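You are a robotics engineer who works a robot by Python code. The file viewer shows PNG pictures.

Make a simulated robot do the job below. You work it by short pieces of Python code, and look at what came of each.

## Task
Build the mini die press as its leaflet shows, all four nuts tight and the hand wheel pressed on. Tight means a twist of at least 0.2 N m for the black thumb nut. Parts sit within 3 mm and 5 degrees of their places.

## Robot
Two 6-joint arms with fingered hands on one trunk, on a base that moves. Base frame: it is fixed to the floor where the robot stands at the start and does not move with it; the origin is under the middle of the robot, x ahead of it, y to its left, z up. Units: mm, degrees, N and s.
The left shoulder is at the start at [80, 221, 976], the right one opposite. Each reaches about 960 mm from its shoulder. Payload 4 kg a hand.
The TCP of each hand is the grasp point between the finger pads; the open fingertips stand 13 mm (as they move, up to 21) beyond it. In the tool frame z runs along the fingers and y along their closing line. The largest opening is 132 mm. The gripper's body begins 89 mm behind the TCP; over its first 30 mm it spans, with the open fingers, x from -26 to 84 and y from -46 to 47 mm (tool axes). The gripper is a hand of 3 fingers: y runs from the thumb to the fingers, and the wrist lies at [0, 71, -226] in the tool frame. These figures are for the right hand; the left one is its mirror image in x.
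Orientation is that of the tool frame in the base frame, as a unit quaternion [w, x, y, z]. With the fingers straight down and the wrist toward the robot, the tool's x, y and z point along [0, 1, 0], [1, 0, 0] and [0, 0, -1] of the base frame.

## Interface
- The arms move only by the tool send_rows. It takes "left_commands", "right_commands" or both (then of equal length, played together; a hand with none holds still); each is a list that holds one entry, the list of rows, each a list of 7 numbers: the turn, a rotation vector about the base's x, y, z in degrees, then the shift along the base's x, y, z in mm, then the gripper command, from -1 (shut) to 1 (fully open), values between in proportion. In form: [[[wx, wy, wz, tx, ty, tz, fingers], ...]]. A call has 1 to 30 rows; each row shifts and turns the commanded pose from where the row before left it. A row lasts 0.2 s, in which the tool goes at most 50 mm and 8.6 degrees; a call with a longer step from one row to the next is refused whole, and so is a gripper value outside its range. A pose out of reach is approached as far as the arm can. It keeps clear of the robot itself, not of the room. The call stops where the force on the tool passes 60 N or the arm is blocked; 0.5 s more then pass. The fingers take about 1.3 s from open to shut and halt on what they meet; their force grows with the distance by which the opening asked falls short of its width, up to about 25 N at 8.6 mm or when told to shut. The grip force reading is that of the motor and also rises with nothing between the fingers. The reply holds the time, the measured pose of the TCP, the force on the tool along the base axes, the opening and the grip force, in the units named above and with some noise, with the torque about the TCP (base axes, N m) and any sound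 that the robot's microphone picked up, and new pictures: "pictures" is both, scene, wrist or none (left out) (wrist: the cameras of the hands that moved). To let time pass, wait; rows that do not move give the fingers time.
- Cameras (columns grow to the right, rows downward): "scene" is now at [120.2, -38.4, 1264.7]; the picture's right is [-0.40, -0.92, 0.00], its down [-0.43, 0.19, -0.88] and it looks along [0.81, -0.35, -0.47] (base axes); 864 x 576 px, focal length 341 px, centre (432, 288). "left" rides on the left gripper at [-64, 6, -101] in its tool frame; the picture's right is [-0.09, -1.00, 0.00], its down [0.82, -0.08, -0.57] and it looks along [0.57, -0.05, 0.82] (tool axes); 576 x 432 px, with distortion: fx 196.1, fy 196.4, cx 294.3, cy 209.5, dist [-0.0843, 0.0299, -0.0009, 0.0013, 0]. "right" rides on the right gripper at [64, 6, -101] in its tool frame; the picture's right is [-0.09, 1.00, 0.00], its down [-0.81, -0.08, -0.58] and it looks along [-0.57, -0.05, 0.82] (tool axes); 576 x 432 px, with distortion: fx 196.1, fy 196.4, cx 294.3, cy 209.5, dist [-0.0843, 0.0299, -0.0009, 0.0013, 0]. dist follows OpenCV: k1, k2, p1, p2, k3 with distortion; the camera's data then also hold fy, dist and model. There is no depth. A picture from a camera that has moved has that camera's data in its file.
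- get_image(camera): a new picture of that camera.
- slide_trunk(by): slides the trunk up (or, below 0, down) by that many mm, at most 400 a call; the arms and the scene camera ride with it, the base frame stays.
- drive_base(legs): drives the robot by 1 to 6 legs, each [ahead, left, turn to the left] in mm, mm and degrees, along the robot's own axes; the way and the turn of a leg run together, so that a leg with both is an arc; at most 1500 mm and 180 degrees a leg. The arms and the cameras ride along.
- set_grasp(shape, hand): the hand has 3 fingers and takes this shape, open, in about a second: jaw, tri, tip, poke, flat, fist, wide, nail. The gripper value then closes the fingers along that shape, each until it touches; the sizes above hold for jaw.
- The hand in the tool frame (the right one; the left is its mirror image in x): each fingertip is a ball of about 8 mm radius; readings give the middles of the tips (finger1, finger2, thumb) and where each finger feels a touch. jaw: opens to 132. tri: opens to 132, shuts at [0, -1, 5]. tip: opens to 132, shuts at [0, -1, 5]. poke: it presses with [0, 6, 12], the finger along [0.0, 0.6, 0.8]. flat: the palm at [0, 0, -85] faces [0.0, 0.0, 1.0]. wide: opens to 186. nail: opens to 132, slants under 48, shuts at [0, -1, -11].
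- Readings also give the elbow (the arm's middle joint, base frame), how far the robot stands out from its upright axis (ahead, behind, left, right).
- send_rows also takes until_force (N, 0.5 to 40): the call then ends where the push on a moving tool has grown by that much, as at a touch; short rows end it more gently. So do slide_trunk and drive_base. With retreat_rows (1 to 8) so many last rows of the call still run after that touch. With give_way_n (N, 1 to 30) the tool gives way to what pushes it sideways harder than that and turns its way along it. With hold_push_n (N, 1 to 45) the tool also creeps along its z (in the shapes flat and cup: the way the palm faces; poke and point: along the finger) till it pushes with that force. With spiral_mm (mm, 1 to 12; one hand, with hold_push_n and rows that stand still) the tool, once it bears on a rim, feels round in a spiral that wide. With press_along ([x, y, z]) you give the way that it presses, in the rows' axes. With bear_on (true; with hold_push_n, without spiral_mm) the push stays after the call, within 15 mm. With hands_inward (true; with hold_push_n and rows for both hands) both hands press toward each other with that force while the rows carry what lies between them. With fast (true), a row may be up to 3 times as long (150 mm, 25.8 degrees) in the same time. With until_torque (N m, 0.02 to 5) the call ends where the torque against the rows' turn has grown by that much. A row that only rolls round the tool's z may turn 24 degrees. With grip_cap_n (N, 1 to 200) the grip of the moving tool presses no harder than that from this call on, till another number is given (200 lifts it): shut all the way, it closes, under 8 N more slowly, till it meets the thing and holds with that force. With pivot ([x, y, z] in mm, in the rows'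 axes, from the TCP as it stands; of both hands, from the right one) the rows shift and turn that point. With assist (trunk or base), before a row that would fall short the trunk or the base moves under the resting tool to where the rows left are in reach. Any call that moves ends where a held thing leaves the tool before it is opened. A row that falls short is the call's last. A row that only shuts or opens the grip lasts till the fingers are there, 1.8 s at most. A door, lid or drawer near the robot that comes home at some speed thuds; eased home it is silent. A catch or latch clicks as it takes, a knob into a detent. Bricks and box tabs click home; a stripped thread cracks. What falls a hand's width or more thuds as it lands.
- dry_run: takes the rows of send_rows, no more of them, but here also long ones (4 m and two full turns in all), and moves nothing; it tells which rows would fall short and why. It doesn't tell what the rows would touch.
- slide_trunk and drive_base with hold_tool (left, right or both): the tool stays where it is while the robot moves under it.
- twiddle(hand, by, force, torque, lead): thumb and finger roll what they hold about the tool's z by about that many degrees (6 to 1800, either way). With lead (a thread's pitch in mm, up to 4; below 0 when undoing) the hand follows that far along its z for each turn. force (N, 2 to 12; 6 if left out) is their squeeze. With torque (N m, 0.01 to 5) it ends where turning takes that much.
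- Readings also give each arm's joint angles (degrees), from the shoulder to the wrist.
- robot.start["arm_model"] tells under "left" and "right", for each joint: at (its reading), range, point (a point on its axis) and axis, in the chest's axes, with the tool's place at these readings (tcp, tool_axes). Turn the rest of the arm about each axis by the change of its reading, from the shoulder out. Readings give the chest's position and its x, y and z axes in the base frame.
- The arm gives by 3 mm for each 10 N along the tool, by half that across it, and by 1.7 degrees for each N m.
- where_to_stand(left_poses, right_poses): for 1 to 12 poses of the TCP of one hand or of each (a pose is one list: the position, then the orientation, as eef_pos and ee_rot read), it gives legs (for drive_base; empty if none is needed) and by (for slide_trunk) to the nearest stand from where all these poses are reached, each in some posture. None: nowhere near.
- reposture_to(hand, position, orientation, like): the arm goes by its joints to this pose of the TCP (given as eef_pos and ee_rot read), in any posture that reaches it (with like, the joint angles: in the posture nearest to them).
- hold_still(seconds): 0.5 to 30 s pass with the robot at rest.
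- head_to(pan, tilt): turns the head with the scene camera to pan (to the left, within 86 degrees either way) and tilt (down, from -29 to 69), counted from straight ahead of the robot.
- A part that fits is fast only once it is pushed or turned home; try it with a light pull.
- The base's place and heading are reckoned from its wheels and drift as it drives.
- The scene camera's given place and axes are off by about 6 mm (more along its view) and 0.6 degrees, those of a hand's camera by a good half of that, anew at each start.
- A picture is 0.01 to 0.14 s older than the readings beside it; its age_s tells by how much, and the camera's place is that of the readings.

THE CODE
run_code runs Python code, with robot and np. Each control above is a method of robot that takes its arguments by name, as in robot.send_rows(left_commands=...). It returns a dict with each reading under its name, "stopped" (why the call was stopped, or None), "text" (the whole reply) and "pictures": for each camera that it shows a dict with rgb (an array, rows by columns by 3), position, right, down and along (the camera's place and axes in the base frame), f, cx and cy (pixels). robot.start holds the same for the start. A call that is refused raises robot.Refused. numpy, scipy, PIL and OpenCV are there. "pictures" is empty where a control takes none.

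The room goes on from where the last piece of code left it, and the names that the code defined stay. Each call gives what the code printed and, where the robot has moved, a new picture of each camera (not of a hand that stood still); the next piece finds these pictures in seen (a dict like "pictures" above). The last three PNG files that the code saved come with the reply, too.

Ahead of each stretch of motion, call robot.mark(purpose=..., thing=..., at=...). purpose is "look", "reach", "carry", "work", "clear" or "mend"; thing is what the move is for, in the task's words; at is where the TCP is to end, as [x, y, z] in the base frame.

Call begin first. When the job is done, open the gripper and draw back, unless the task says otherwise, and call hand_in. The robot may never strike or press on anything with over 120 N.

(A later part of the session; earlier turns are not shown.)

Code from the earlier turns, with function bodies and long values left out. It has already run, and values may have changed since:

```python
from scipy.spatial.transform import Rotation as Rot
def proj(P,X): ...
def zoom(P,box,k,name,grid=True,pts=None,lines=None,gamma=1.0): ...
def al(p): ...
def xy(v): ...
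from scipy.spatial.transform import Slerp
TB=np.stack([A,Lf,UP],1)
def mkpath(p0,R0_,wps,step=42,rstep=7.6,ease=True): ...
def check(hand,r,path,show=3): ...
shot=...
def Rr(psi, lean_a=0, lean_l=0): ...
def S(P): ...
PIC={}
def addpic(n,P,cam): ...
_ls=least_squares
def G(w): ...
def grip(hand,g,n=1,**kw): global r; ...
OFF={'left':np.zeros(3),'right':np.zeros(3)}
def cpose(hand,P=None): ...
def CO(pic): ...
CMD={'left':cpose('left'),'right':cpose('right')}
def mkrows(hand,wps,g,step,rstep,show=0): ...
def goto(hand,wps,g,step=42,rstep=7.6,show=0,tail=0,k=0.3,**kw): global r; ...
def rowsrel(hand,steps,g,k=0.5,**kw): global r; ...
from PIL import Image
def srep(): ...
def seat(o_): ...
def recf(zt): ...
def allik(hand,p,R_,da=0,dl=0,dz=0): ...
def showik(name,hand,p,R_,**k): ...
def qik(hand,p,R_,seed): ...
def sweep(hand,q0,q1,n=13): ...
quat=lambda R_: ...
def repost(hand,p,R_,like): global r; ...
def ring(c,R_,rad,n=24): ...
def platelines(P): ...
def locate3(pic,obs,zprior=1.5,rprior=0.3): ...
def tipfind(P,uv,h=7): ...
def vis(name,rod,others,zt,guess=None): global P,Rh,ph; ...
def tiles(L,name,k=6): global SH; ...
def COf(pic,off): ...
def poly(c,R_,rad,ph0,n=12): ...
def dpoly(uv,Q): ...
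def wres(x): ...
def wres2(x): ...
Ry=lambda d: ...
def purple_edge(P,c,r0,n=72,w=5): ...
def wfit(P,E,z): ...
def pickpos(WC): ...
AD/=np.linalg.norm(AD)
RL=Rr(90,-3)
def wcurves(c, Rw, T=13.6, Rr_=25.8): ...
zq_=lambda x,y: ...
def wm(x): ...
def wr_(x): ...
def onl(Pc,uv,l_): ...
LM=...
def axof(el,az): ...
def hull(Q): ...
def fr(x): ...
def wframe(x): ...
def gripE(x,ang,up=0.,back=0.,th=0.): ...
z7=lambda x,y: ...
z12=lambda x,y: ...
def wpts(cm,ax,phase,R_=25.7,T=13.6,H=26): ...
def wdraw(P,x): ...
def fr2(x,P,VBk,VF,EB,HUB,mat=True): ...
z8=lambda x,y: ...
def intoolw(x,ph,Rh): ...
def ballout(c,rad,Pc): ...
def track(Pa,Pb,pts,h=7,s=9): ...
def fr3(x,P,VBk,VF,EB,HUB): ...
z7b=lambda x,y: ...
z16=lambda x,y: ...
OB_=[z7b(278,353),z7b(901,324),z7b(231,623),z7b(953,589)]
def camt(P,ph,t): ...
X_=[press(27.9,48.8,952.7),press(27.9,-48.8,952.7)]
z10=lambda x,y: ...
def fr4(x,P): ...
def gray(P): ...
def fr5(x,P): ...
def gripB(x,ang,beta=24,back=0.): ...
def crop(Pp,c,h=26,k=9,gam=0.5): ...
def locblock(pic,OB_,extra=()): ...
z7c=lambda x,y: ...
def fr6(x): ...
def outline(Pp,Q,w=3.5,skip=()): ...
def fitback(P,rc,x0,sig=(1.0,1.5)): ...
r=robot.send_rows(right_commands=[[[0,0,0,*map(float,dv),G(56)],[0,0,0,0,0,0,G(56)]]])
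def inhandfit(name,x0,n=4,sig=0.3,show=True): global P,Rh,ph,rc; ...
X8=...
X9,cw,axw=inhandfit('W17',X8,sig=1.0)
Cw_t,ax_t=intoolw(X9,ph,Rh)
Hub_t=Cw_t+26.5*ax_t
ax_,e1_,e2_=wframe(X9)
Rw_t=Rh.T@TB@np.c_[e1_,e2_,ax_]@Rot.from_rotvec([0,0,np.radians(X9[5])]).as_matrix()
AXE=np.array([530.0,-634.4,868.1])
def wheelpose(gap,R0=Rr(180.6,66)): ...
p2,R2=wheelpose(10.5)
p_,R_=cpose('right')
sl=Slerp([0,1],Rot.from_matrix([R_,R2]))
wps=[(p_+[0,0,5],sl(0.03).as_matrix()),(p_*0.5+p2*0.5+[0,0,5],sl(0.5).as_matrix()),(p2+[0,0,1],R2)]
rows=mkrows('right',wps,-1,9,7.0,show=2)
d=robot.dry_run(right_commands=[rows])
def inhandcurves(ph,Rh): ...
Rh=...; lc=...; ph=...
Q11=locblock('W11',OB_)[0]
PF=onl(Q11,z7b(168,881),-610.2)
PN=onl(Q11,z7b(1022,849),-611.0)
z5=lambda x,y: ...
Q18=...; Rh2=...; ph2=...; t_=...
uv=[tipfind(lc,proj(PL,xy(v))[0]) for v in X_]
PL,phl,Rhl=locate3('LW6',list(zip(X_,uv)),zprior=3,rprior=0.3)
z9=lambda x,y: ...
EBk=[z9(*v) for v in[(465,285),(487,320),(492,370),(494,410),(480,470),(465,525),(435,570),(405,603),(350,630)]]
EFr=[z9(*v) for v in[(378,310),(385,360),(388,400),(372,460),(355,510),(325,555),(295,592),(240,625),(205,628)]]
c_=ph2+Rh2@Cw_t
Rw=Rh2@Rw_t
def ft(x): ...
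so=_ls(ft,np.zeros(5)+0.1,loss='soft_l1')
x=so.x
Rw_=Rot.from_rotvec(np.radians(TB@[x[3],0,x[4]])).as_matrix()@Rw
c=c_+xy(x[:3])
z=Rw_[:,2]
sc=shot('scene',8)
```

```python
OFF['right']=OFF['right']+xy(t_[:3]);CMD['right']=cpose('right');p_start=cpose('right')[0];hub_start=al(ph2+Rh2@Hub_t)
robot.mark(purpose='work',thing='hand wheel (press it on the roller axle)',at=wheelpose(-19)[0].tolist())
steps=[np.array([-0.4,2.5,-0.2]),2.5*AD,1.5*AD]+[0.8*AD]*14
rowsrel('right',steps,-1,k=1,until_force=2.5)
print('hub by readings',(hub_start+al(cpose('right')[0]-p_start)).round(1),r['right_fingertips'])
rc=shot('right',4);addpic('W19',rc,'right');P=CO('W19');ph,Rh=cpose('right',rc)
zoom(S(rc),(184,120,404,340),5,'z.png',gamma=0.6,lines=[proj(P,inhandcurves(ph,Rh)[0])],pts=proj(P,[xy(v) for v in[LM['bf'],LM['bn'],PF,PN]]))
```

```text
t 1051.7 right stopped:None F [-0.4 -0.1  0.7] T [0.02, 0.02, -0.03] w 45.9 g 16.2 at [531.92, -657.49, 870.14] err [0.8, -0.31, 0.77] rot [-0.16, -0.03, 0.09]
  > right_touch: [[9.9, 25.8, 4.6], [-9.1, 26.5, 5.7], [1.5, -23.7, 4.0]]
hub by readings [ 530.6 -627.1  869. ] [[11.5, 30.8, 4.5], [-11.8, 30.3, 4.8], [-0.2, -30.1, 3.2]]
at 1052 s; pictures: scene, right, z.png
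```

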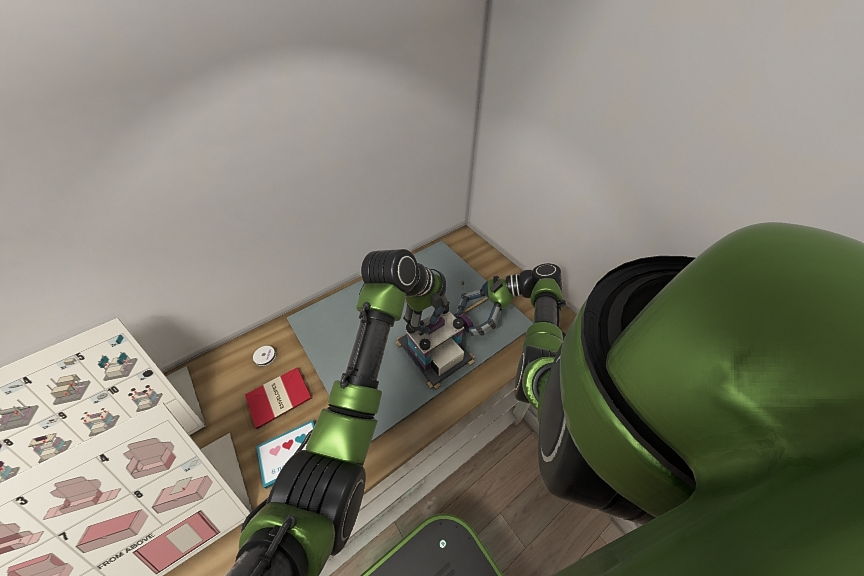

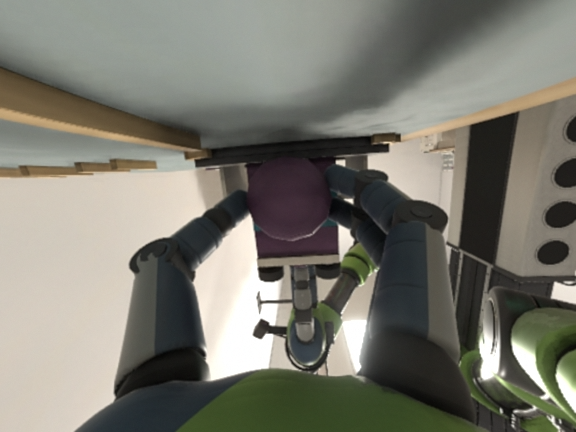

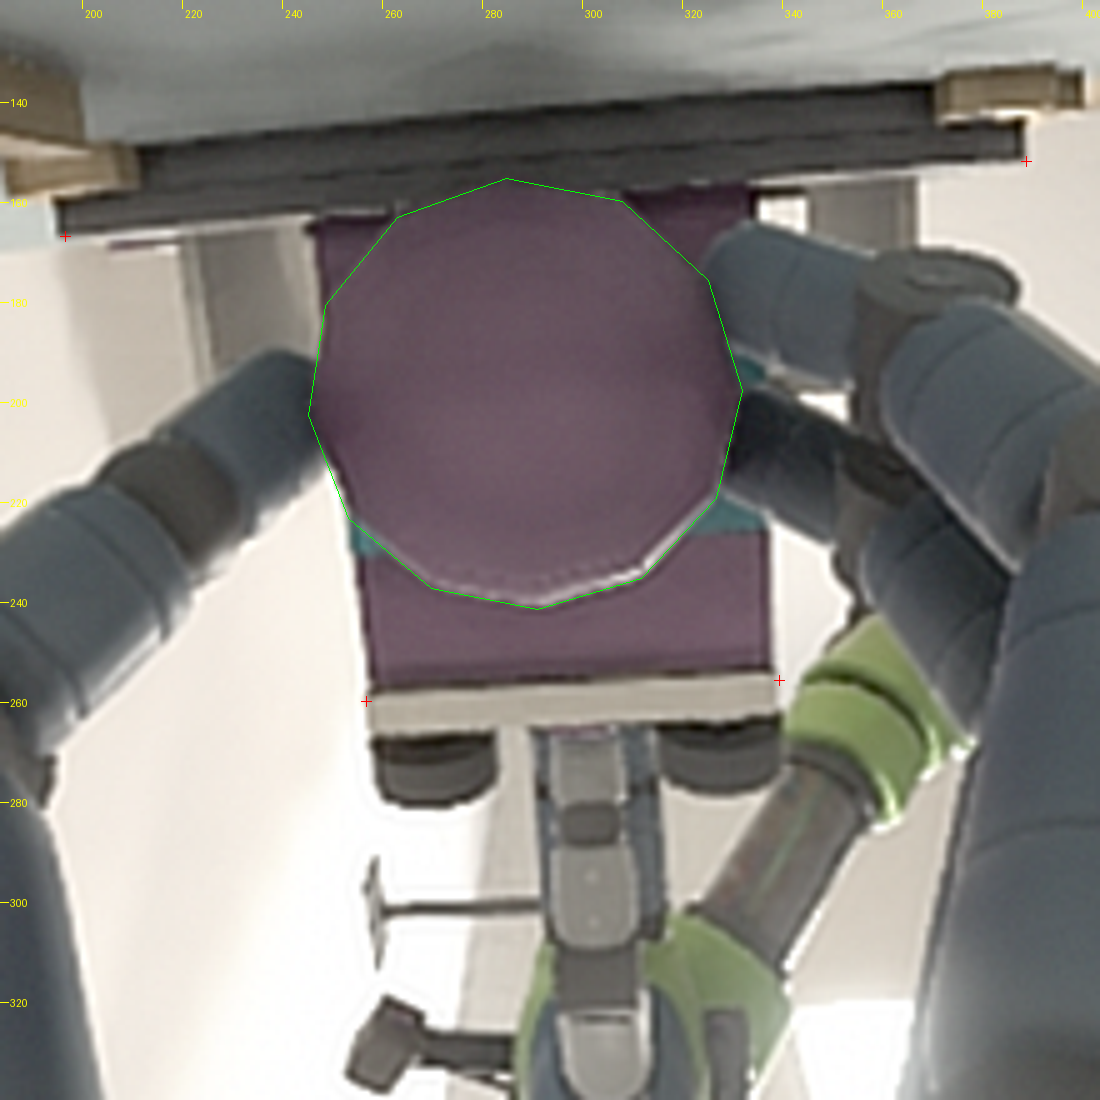

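```python
rowsrel('right',[1.0*AD]*18,-1,k=1,until_force=3)
print('hub by readings',(hub_start+al(cpose('right')[0]-p_start)).round(1),r['right_fingertips'])
rc=shot('right',4);addpic('W20',rc,'right');P=CO('W20');ph,Rh=cpose('right',rc)
zoom(S(rc),(174,110,414,330),5,'z.png',gamma=0.6,lines=[proj(P,inhandcurves(ph,Rh)[0])],pts=proj(P,[xy(v) for v in[LM['bf'],LM['bn'],PF,PN]]))
```

```text
t 1054.8 right stopped:stopped in row 13 (right hand): the force on the tool changed by as much as was asked; the commanded pose now lies on the row's line, as far along as the tool got F [ 1.1 -0.4 -1.1] T [-0.01, 0.01, -0.11] w 45.8 g 16.0 at [530.71, -648.64, 870.48] err [-1.02, -9.15, 0.34] rot [0.02, 0.03, -0.14]
  > right_touch: [[9.1, 25.8, 3.6], [-8.9, 25.8, 6.9], [1.0, -23.0, 4.2]]
  > heard: snap
  > stopped in row 13 (right hand): the force on the tool changed by as much as was asked; the commanded pose now lies on the row's line, as far along as the tool got
hub by readings [ 529.4 -618.2  869.4] [[11.5, 30.8, 4.5], [-11.8, 30.3, 4.8], [-0.2, -30.1, 3.2]]
at 1055 s; pictures: scene, right, z.png
```

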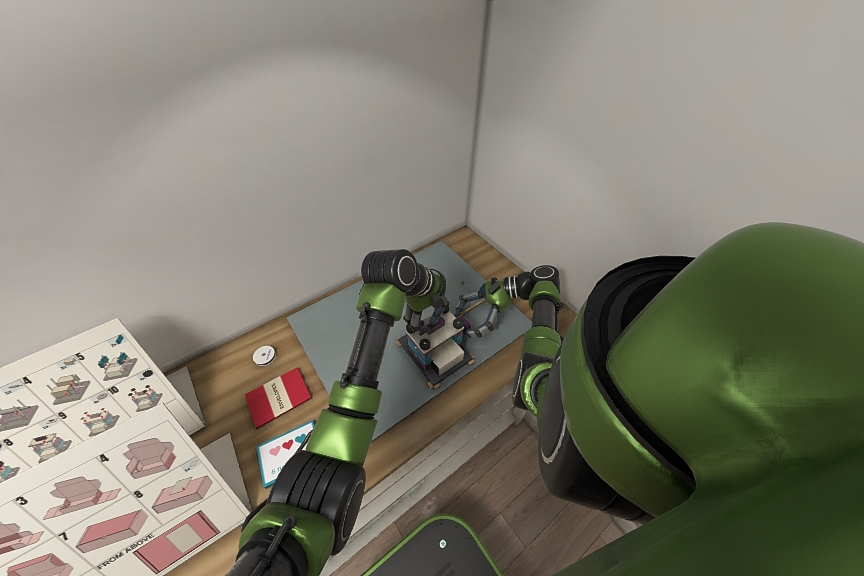

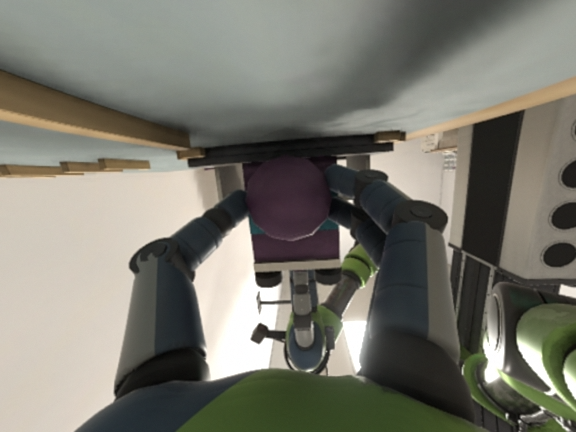

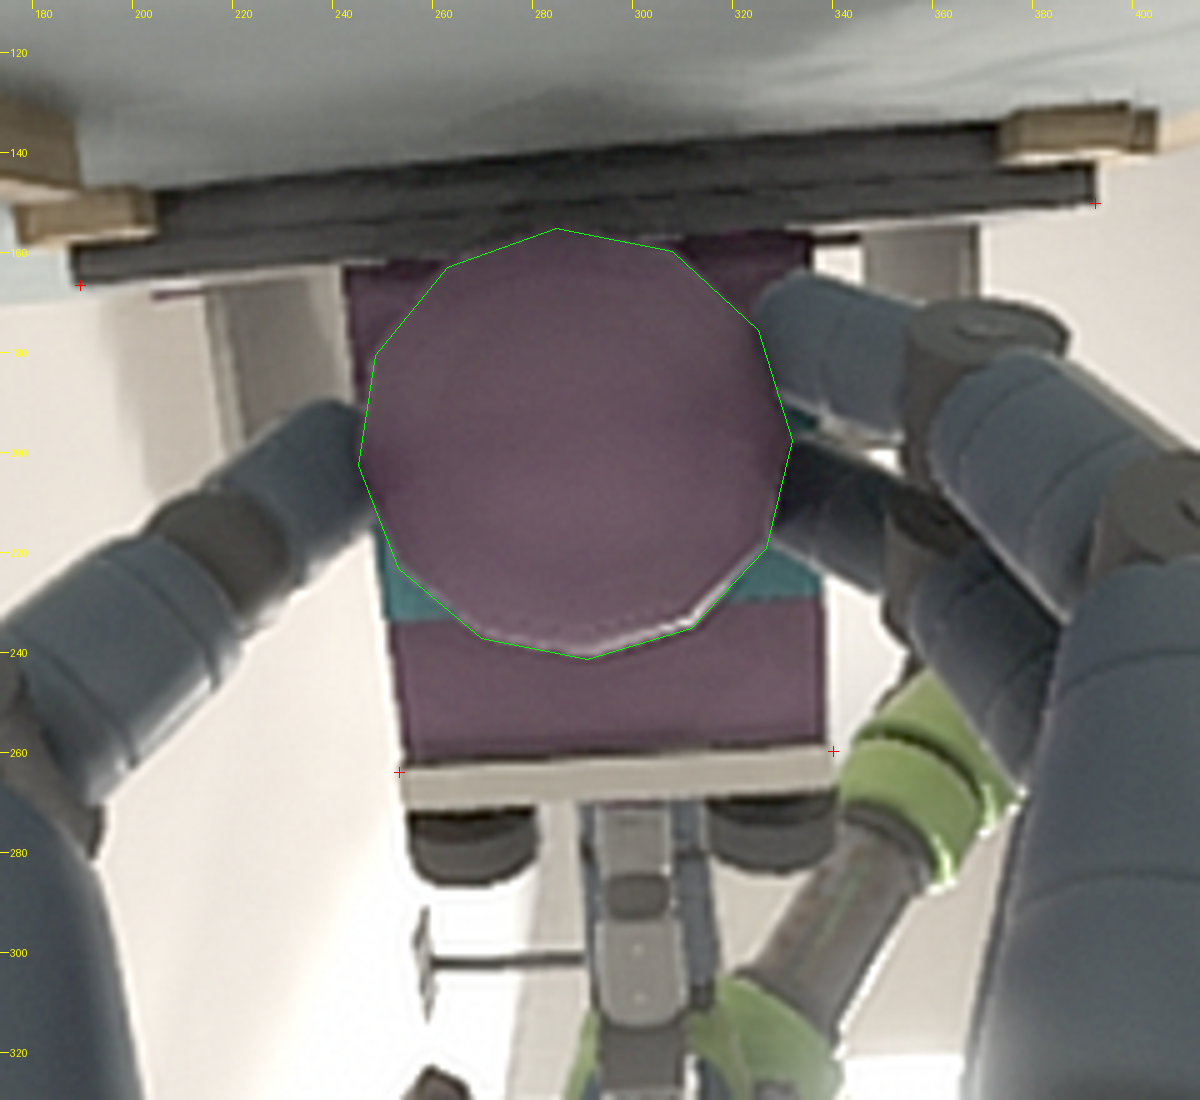

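```python
robot.mark(purpose='work',thing='hand wheel (press home and pull-check)',at=cpose('right')[0].tolist())
hubnow=lambda:(hub_start+al(cpose('right')[0]-p_start)).round(1)
CMD['right']=cpose('right')
rowsrel('right',[0.7*AD]*12,-1,k=1,until_force=6);print('hub',hubnow())
rcA=shot('right',4);addpic('W21',rcA,'right')
CMD['right']=cpose('right')
rowsrel('right',[-0.7*AD]*14,-1,k=1,until_force=4);print('hub',hubnow(),r['right_fingertips'])
rc=shot('right',4);addpic('W22',rc,'right');P=CO('W22');ph,Rh=cpose('right',rc)
zoom(S(rc),(174,110,414,330),5,'z.png',gamma=0.6,lines=[proj(P,inhandcurves(ph,Rh)[0])],pts=proj(P,[xy(v) for v in[LM['bf'],LM['bn'],PF,PN]]))
```

```text
t 1056.6 right stopped:stopped in row 6 (right hand): the force on the tool changed by as much as was asked; the commanded pose now lies on the row's line, as far along as the tool got F [-0.8 -3.4 -0.6] T [0.01, -0.03, -0.09] w 45.6 g 15.7 at [531.07, -648.48, 870.63] err [0.45, -8.24, 0.14] rot [-0.03, -0.01, 0.06]
  > right_touch: [[9.1, 25.8, 4.5], [-8.4, 26.3, 5.8], [1.0, -23.8, 4.7]]
  > stopped in row 6 (right hand): the force on the tool changed by as much as was asked; the commanded pose now lies on the row's line, as far along as the tool got
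hub [ 529.8 -618.   869.5]
t 1058.7 right stopped:stopped in row 8 (right hand): the force on the tool changed by as much as was asked; the commanded pose now lies on the row's line, as far along as the tool got F [1.7 1.9 1.3] T [-0.02, -0.02, -0.12] w 44.7 g 15.4 at [531.08, -648.95, 870.31] err [-0.09, 9.34, -0.32] rot [0.13, -0.04, -0.19]
  > right_touch: [[8.4, 25.2, 4.2], [-9.3, 25.3, 5.6], [1.0, -24.4, 4.1]]
  > stopped in row 8 (right hand): the force on the tool changed by as much as was asked; the commanded pose now lies on the row's line, as far along as the tool got
hub [ 529.8 -618.5  869.2] [[11.4, 30.4, 5.5], [-12.6, 29.9, 4.8], [-0.3, -30.8, 4.2]]
at 1059 s; pictures: scene, z.png
```

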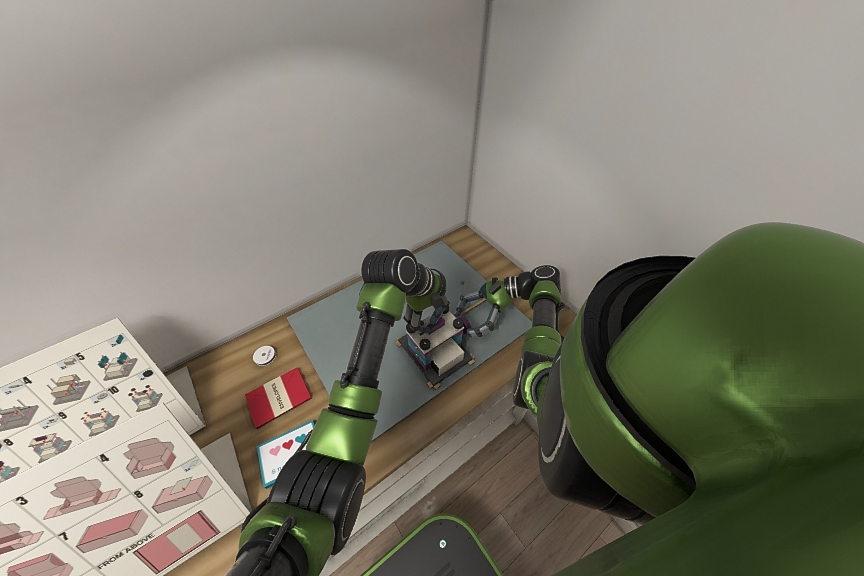

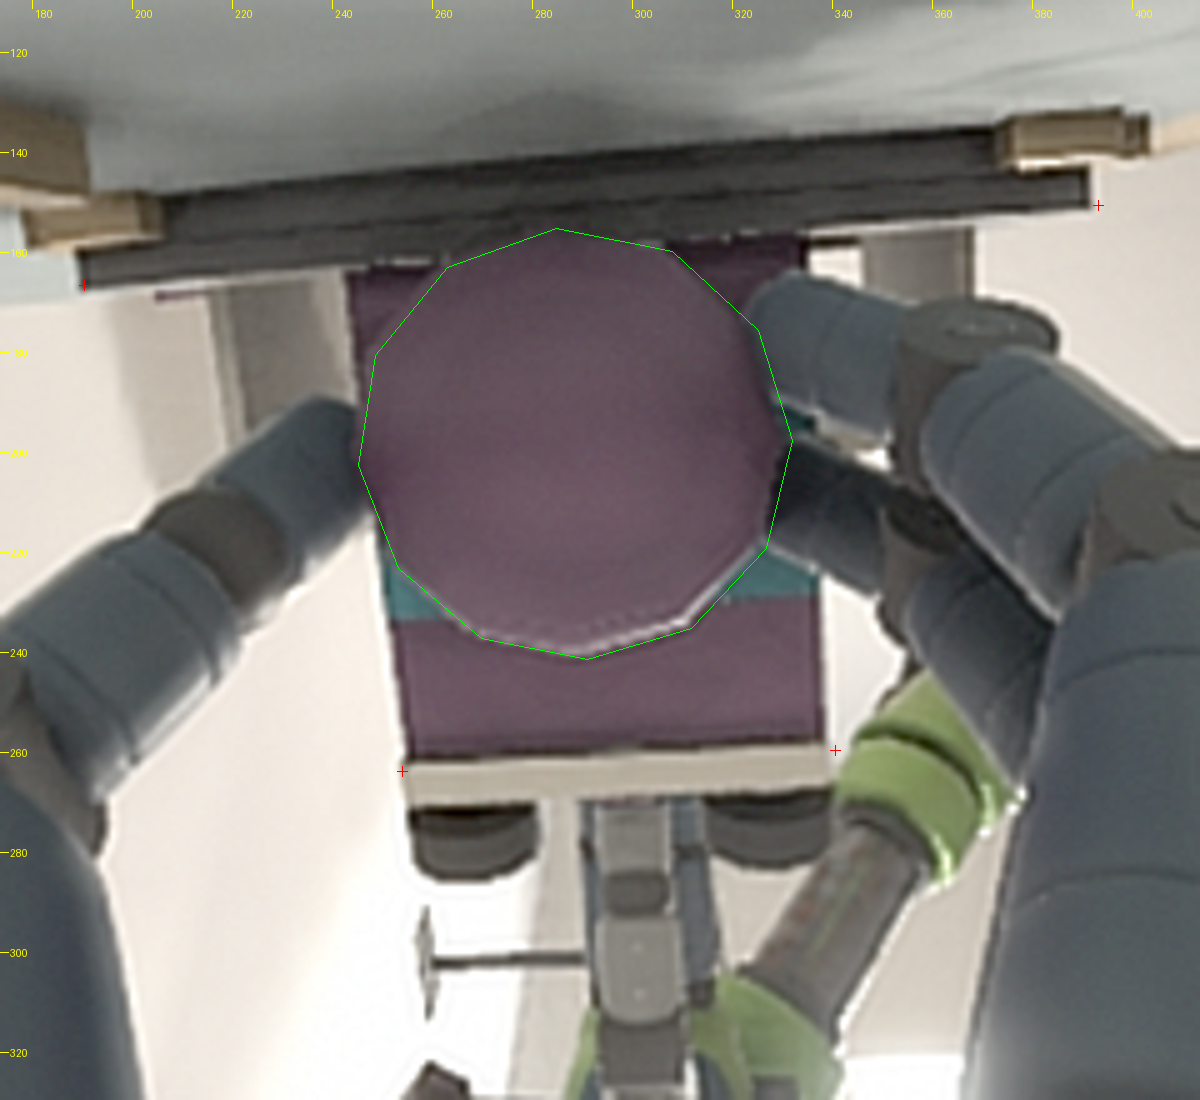

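```python
r=robot.hold_still(seconds=0.5);print(TB.T@np.array(r['right_mean force']),r['text'].split('head pan')[1])
z5b=lambda x,y:np.array((174+x/5-.5,110+y/5-.5))
Q22,ph2,Rh2,t_=locblock('W22',[None]*4,[(LM['bf'],z5b(79,290)),(LM['bn'],z5b(1090,207)),(PF,z5b(404,763)),(PN,z5b(828,742))])
print('hub if unshifted in grip',al(ph2+Rh2@Hub_t).round(1))
zoom(S(PIC['W21'][0]),(174,110,414,330),5,'z.png',gamma=0.6)
```

```text
[1.7 1.1 1.3] , tilt: [-36.1, 49.9]
W22 d [-0.71, -1.53, -0.58, 0.83, 0.19, 0.19] res [0.7, -0.5, -0.4, -0.5, -0.4, 0.7, 0.1, 0.4]
hub if unshifted in grip [ 529.2 -620.   868.7]
at 1059 s; pictures: scene, z.png
```

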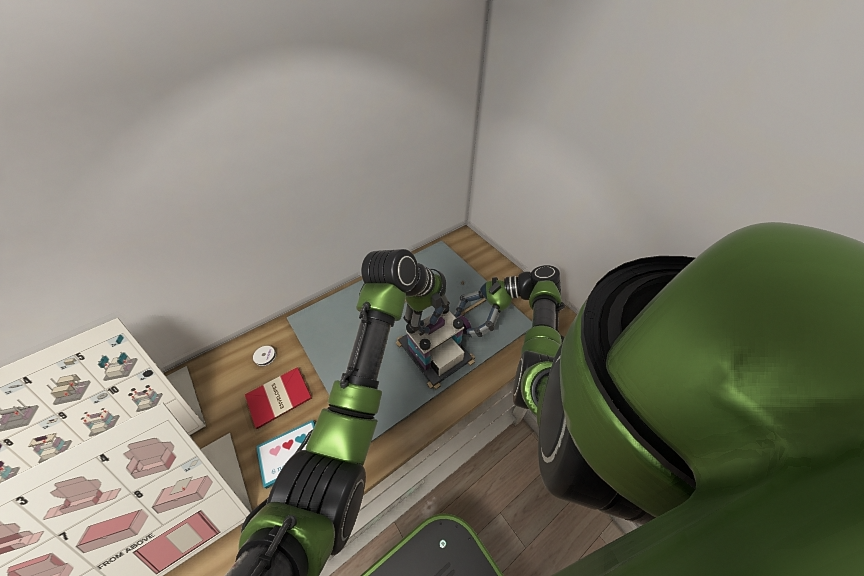

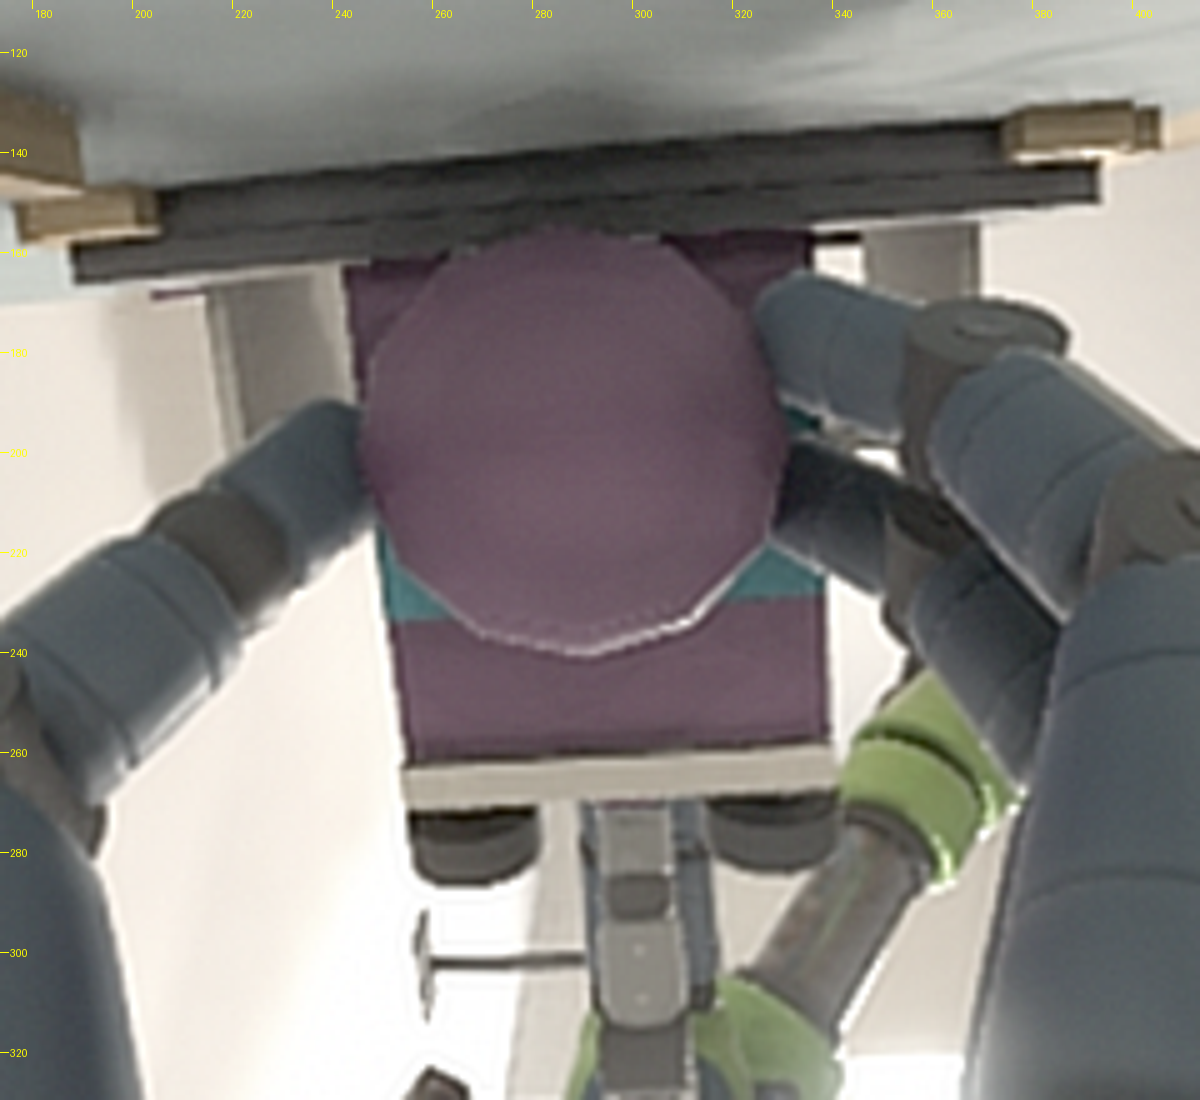

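```python
robot.mark(purpose='work',thing='hand wheel (press home and pull-check)',at=(cpose('right')[0]+xy(2*AD)).tolist())
CMD['right']=cpose('right')
rowsrel('right',[np.array([0.3,1.5,0.2]),1.5*AD,1.2*AD,1.2*AD,1.0*AD,0.6*AD,0*AD,0*AD,0*AD],-1,k=1,grip_cap_n=25);print('hub',hubnow(),'mean F',(TB.T@np.array(r['right_mean force'])).round(1),r['right_fingertips'])
rc=shot('right',4);addpic('W23',rc,'right');P=CO('W23');ph,Rh=cpose('right',rc);lc=shot('left',4);addpic('LW7',lc,'left')
zoom(S(rc),(174,110,414,330),5,'z.png',gamma=0.6,lines=[proj(P,inhandcurves(ph,Rh)[0])],pts=proj(P,[xy(v) for v in[LM['bf'],LM['bn'],PF,PN]]))
Image.fromarray(lc['rgb']).resize((1152,864),Image.BICUBIC).save('z2.png')
```

```text
t 1061.1 right stopped:None F [ 1.2 -8.9 -2.1] T [-0.02, -0.02, -0.08] w 44.6 g 24.8 at [530.89, -647.56, 870.32] err [-0.34, -5.65, -0.18] rot [-0.33, 0.02, 0.12]
  > right_touch: [[9.8, 25.9, 3.9], [-9.0, 25.9, 5.9], [1.6, -25.4, 3.7]]
hub [ 529.6 -617.1  869.2] mean F [ 0.6 -8.5 -2.2] [[11.4, 30.4, 5.5], [-12.6, 29.9, 4.8], [-0.2, -30.0, 3.9]]
at 1061 s; pictures: scene, z.png, z2.png
```

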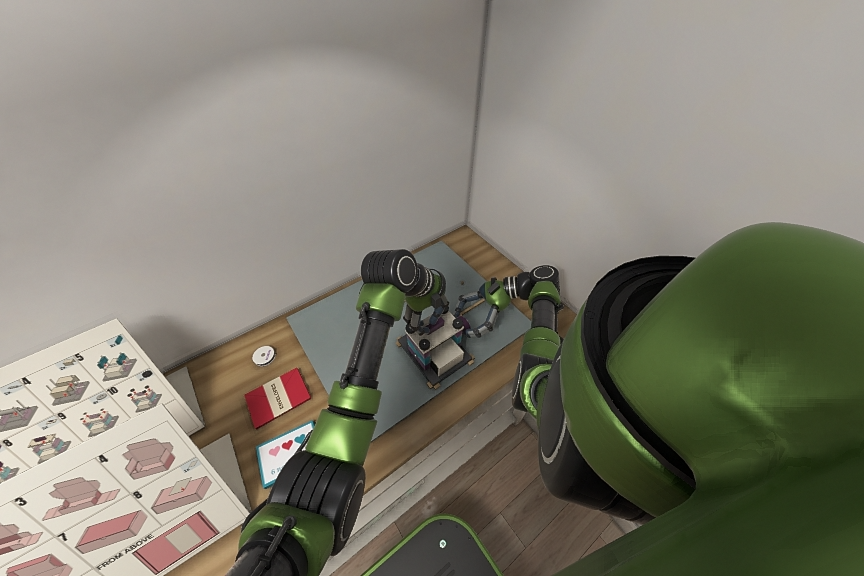

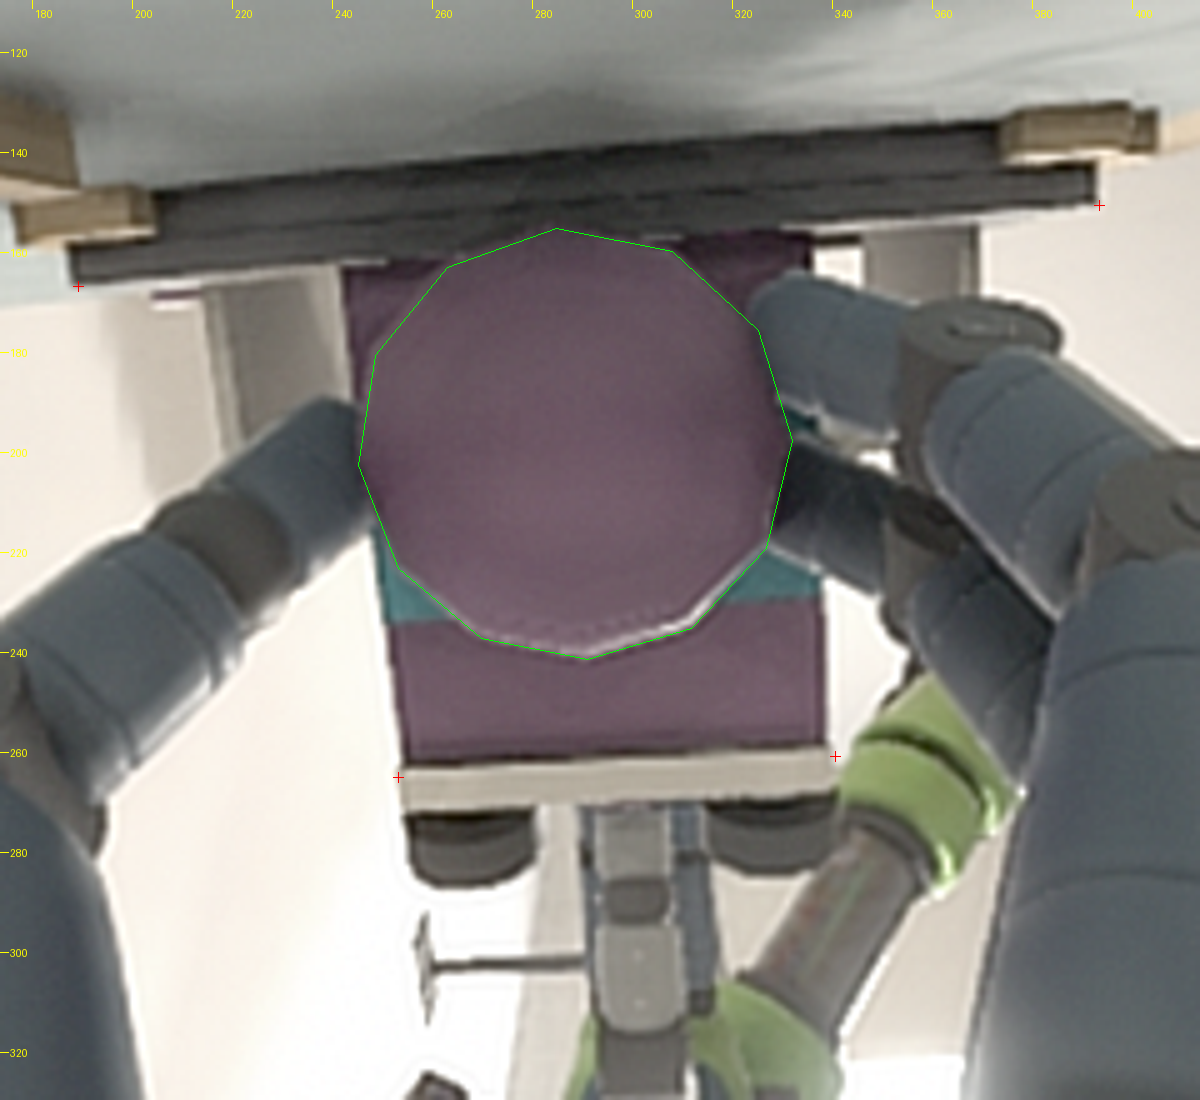

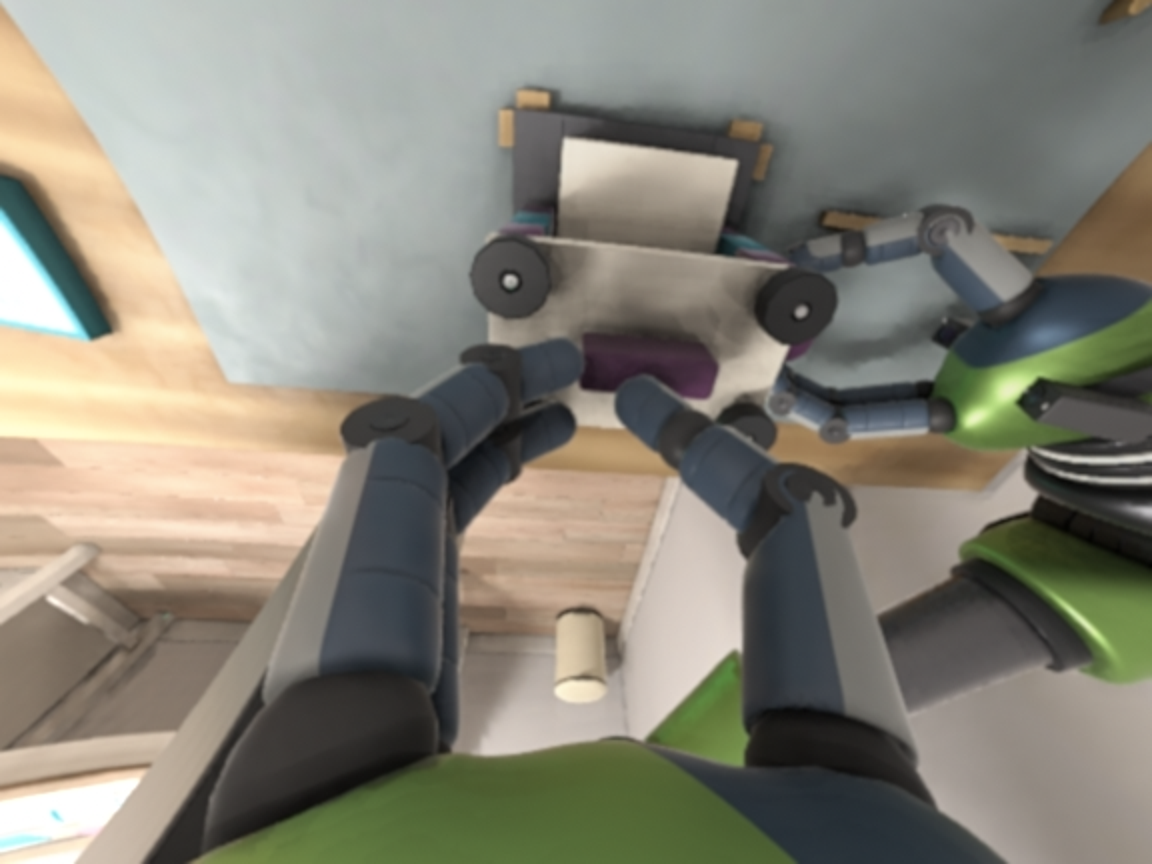

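```python
rowsrel('right',[-3*AD,-2.6*AD,-1.8*AD,-1.4*AD,-1.0*AD,-0.8*AD,0*AD,0*AD,0*AD],-1,k=0);print('hub',hubnow(),'mean F',(TB.T@np.array(r['right_mean force'])).round(1),r['right_fingertips'])
rc=shot('right',4);addpic('W24',rc,'right');P=CO('W24');ph,Rh=cpose('right',rc)
zoom(S(rc),(174,110,414,330),5,'z.png',gamma=0.6,lines=[proj(P,inhandcurves(ph,Rh)[0])],pts=proj(P,[xy(v) for v in[LM['bf'],LM['bn'],PF,PN]]))
```

```text
t 1063.0 right stopped:None F [ 0.6 11.   3.1] T [0.06, -0.02, -0.14] w 44.6 g 25.1 at [531.87, -650.22, 870.36] err [0.87, 7.94, 0.03] rot [0.41, 0.09, 0.06]
  > right_touch: [[8.9, 25.7, 4.3], [-9.6, 25.0, 6.1], [0.3, -25.0, 3.8]]
hub [ 530.6 -619.8  869.3] mean F [0.7 9.4 2.3] [[11.4, 30.4, 5.5], [-12.6, 29.9, 4.8], [-0.2, -30.0, 3.9]]
at 1063 s; pictures: scene, z.png
```

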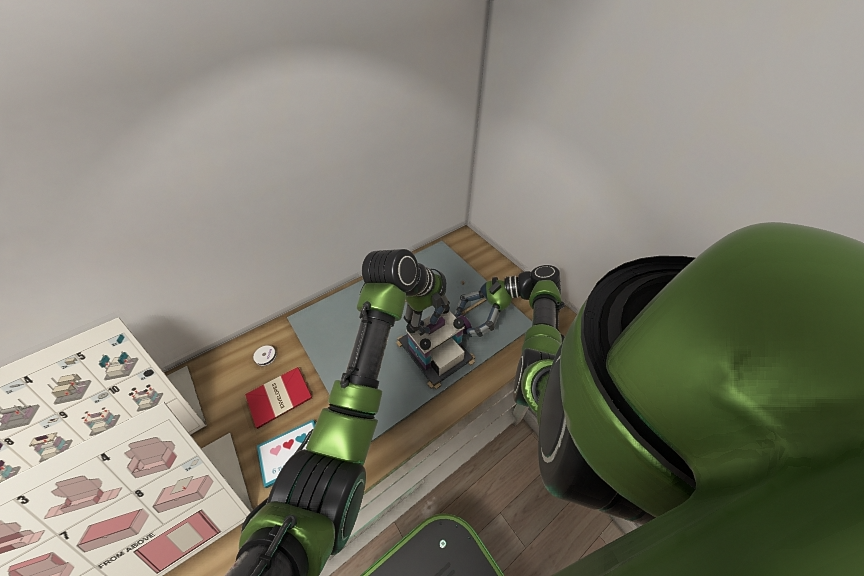

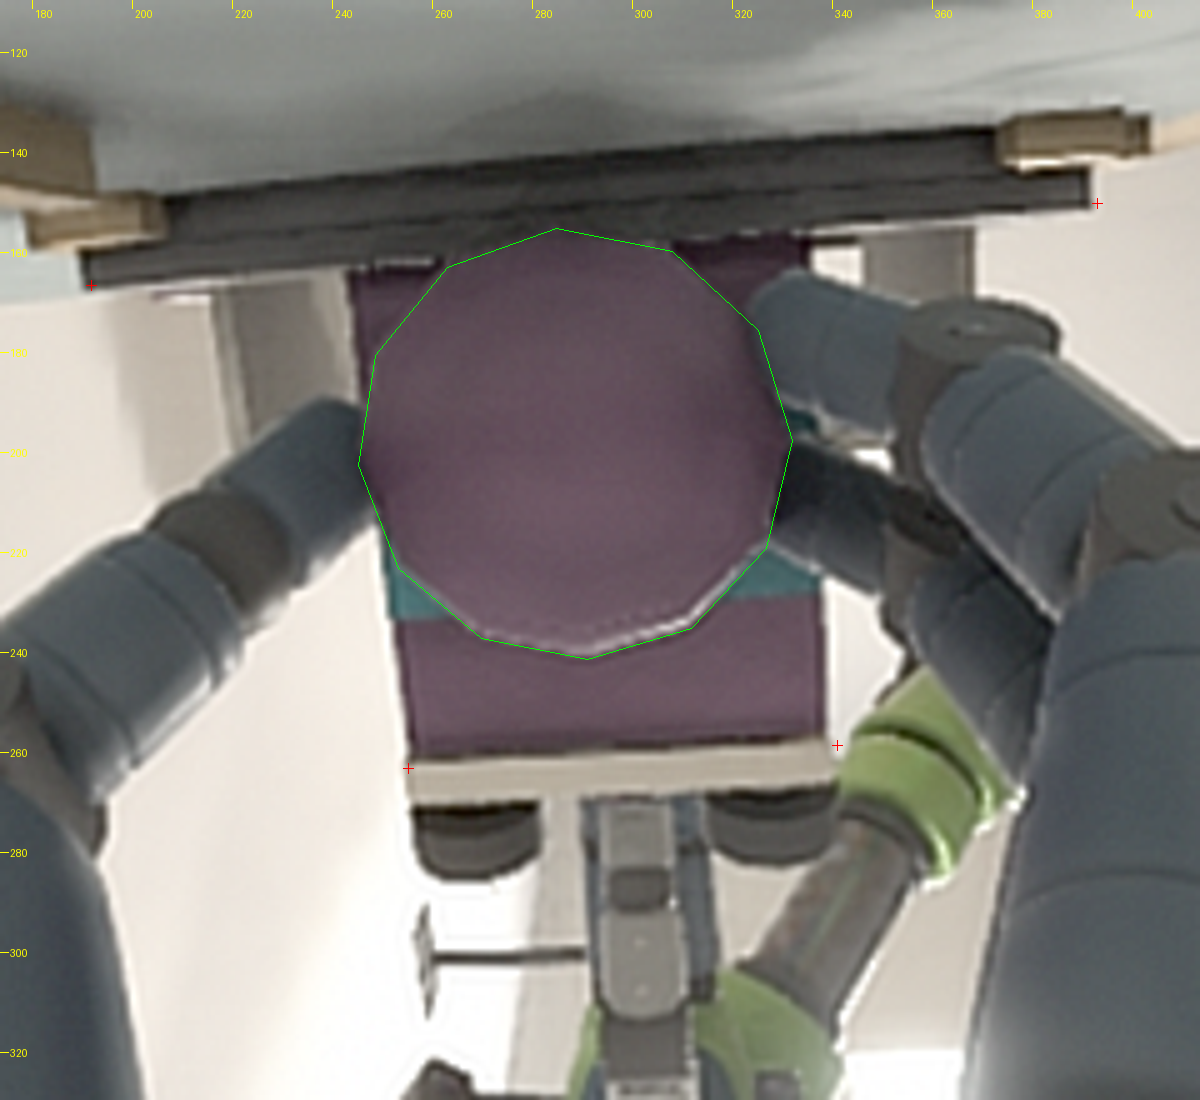

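```python
rowsrel('right',[2.5*AD,2.0*AD,1.0*AD,0*AD],-1,k=0);print('hub',hubnow())
robot.mark(purpose='clear',thing='hand wheel',at=xy([520,-690,965]).tolist())
grip('right',G(68),2,grip_cap_n=200);print(r.get('right_touch'));CMD['right']=cpose('right');CMD['left']=cpose('left')
pp_,RR_=CMD['right'];Rend=Rr(180,12);Rm=Slerp([0,1],Rot.from_matrix([RR_,Rend]))
wr=[(pp_+xy([0,-9,14]),Rm(0.06).as_matrix()),(pp_+xy([-3,-24,55]),Rm(0.45).as_matrix()),(xy([522,-684,962]),Rend)]
wl=[(CMD['left'][0]+xy([0,6,25]),RL),(xy([505,-450,1025]),Rr(90,-8))]
check('right',r,mkpath(pp_,RR_,wr,20),2);check('left',r,mkpath(*CMD['left'],wl,20),2)
```

```text
t 1064.3 right stopped:None F [ 0.4 -1.6 -0.4] T [-0.01, -0.02, -0.01] w 44.6 g 25.5 at [531.2, -650.0, 870.61] err [0.26, 2.66, 0.29] rot [-0.01, 0.02, 0.02]
  > right_touch: [[10.0, 25.9, 4.1], [-8.6, 25.3, 5.8], [1.5, -25.5, 4.8]]
  > heard: pop
hub [ 529.9 -619.6  869.5]
t 1065.6 right stopped:None F [-1.  -0.4  0.5] T [-0.01, 0.0, 0.0] w 67.0 g 0.0 at [531.24, -649.5, 870.61]
  tips [[11.9, 42.1, 6.0], [-11.5, 40.0, 5.1], [-0.2, -43.1, 4.2]]
None
0 tcp [ 531. -655.  878.] q [ 53.  26.  56.  70. -97. 152.] elb [ 260. -590. 1058.] wr [ 459. -858.  975.] e0
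2 tcp [ 530. -668.  909.] q [ 52.  22.  75.  62. -98. 156.] elb [ 249. -571. 1045.] wr [ 458. -844. 1049.] e0
4 tcp [ 527. -676.  933.] q [ 50.  19.  90.  53. -98. 157.] elb [ 242. -553. 1036.] wr [ 456. -812. 1112.] e0
6 tcp [ 524. -681.  951.] q [ 47.  16. 102.  43. -98. 155.] elb [ 238. -535. 1029.] wr [ 453. -769. 1159.] e0
8 tcp [ 522. -684.  962.] q [ 44.  14. 110.  34. -97. 153.] elb [ 233. -519. 1023.] wr [ 451. -731. 1183.] e0
rows 9 min margin 15 max joint step 9
0 tcp [ 531. -531.  986.] q [-50.  40.  71.  26. -78. 143.] elb [ 318. -197. 1118.] wr [ 531. -452. 1209.] e0
2 tcp [ 527. -510. 1014.] q [-48.  38.  81.  28. -83. 144.] elb [ 315. -182. 1105.] wr [ 527. -421. 1233.] e0
4 tcp [ 515. -476. 1023.] q [-46.  32.  91.  30. -86. 145.] elb [ 304. -157. 1082.] wr [ 515. -379. 1239.] e0
6 tcp [ 505. -450. 1025.] q [-45.  29.  98.  32. -88. 145.] elb [ 294. -138. 1067.] wr [ 505. -349. 1239.] e0
rows 7 min margin 27 max joint step 6
at 1066 s; pictures: scene, right
```

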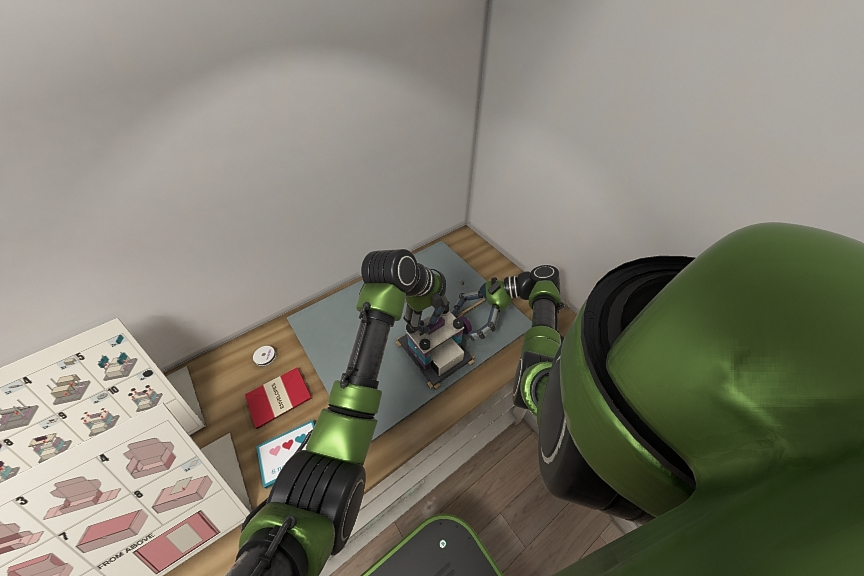

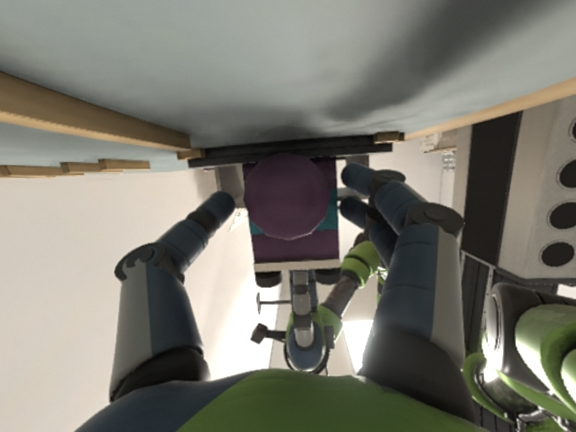

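```python
p_,R_=cpose('right');cc=al(p_+R_@Cw_t);a0=al(R_@ax_t)
X10=np.r_[cc,np.degrees(np.arcsin(a0[2])),np.degrees(np.arctan2(a0[0],a0[1])),0,25.7,13.7,26.5]
ax_,e1_,e2_=wframe(X10);v=TB.T@R_@Rw_t[:,0];X10[5]=np.degrees(np.arctan2(v@e2_,v@e1_))%30
rc=shot('right',8);addpic('W25',rc,'right');P=CO('W25');ph,Rh=cpose('right',rc)
zoom(S(rc),(229,138,349,258),9,'z.png',gamma=0.5,lines=[wdraw(P,X10)['back']])
zoom(S(rc),(229,138,349,258),9,'z2.png',gamma=0.5)
zoom(S(PIC['W23'][0]),(229,138,349,258),9,'z3.png',gamma=0.5);print(X10.round(1))
```

```text
[ 530.2 -645.6  869.     0.1   -0.5    0.5   25.7   13.7   26.5]
at 1066 s; pictures: z.png, z2.png, z3.png
```

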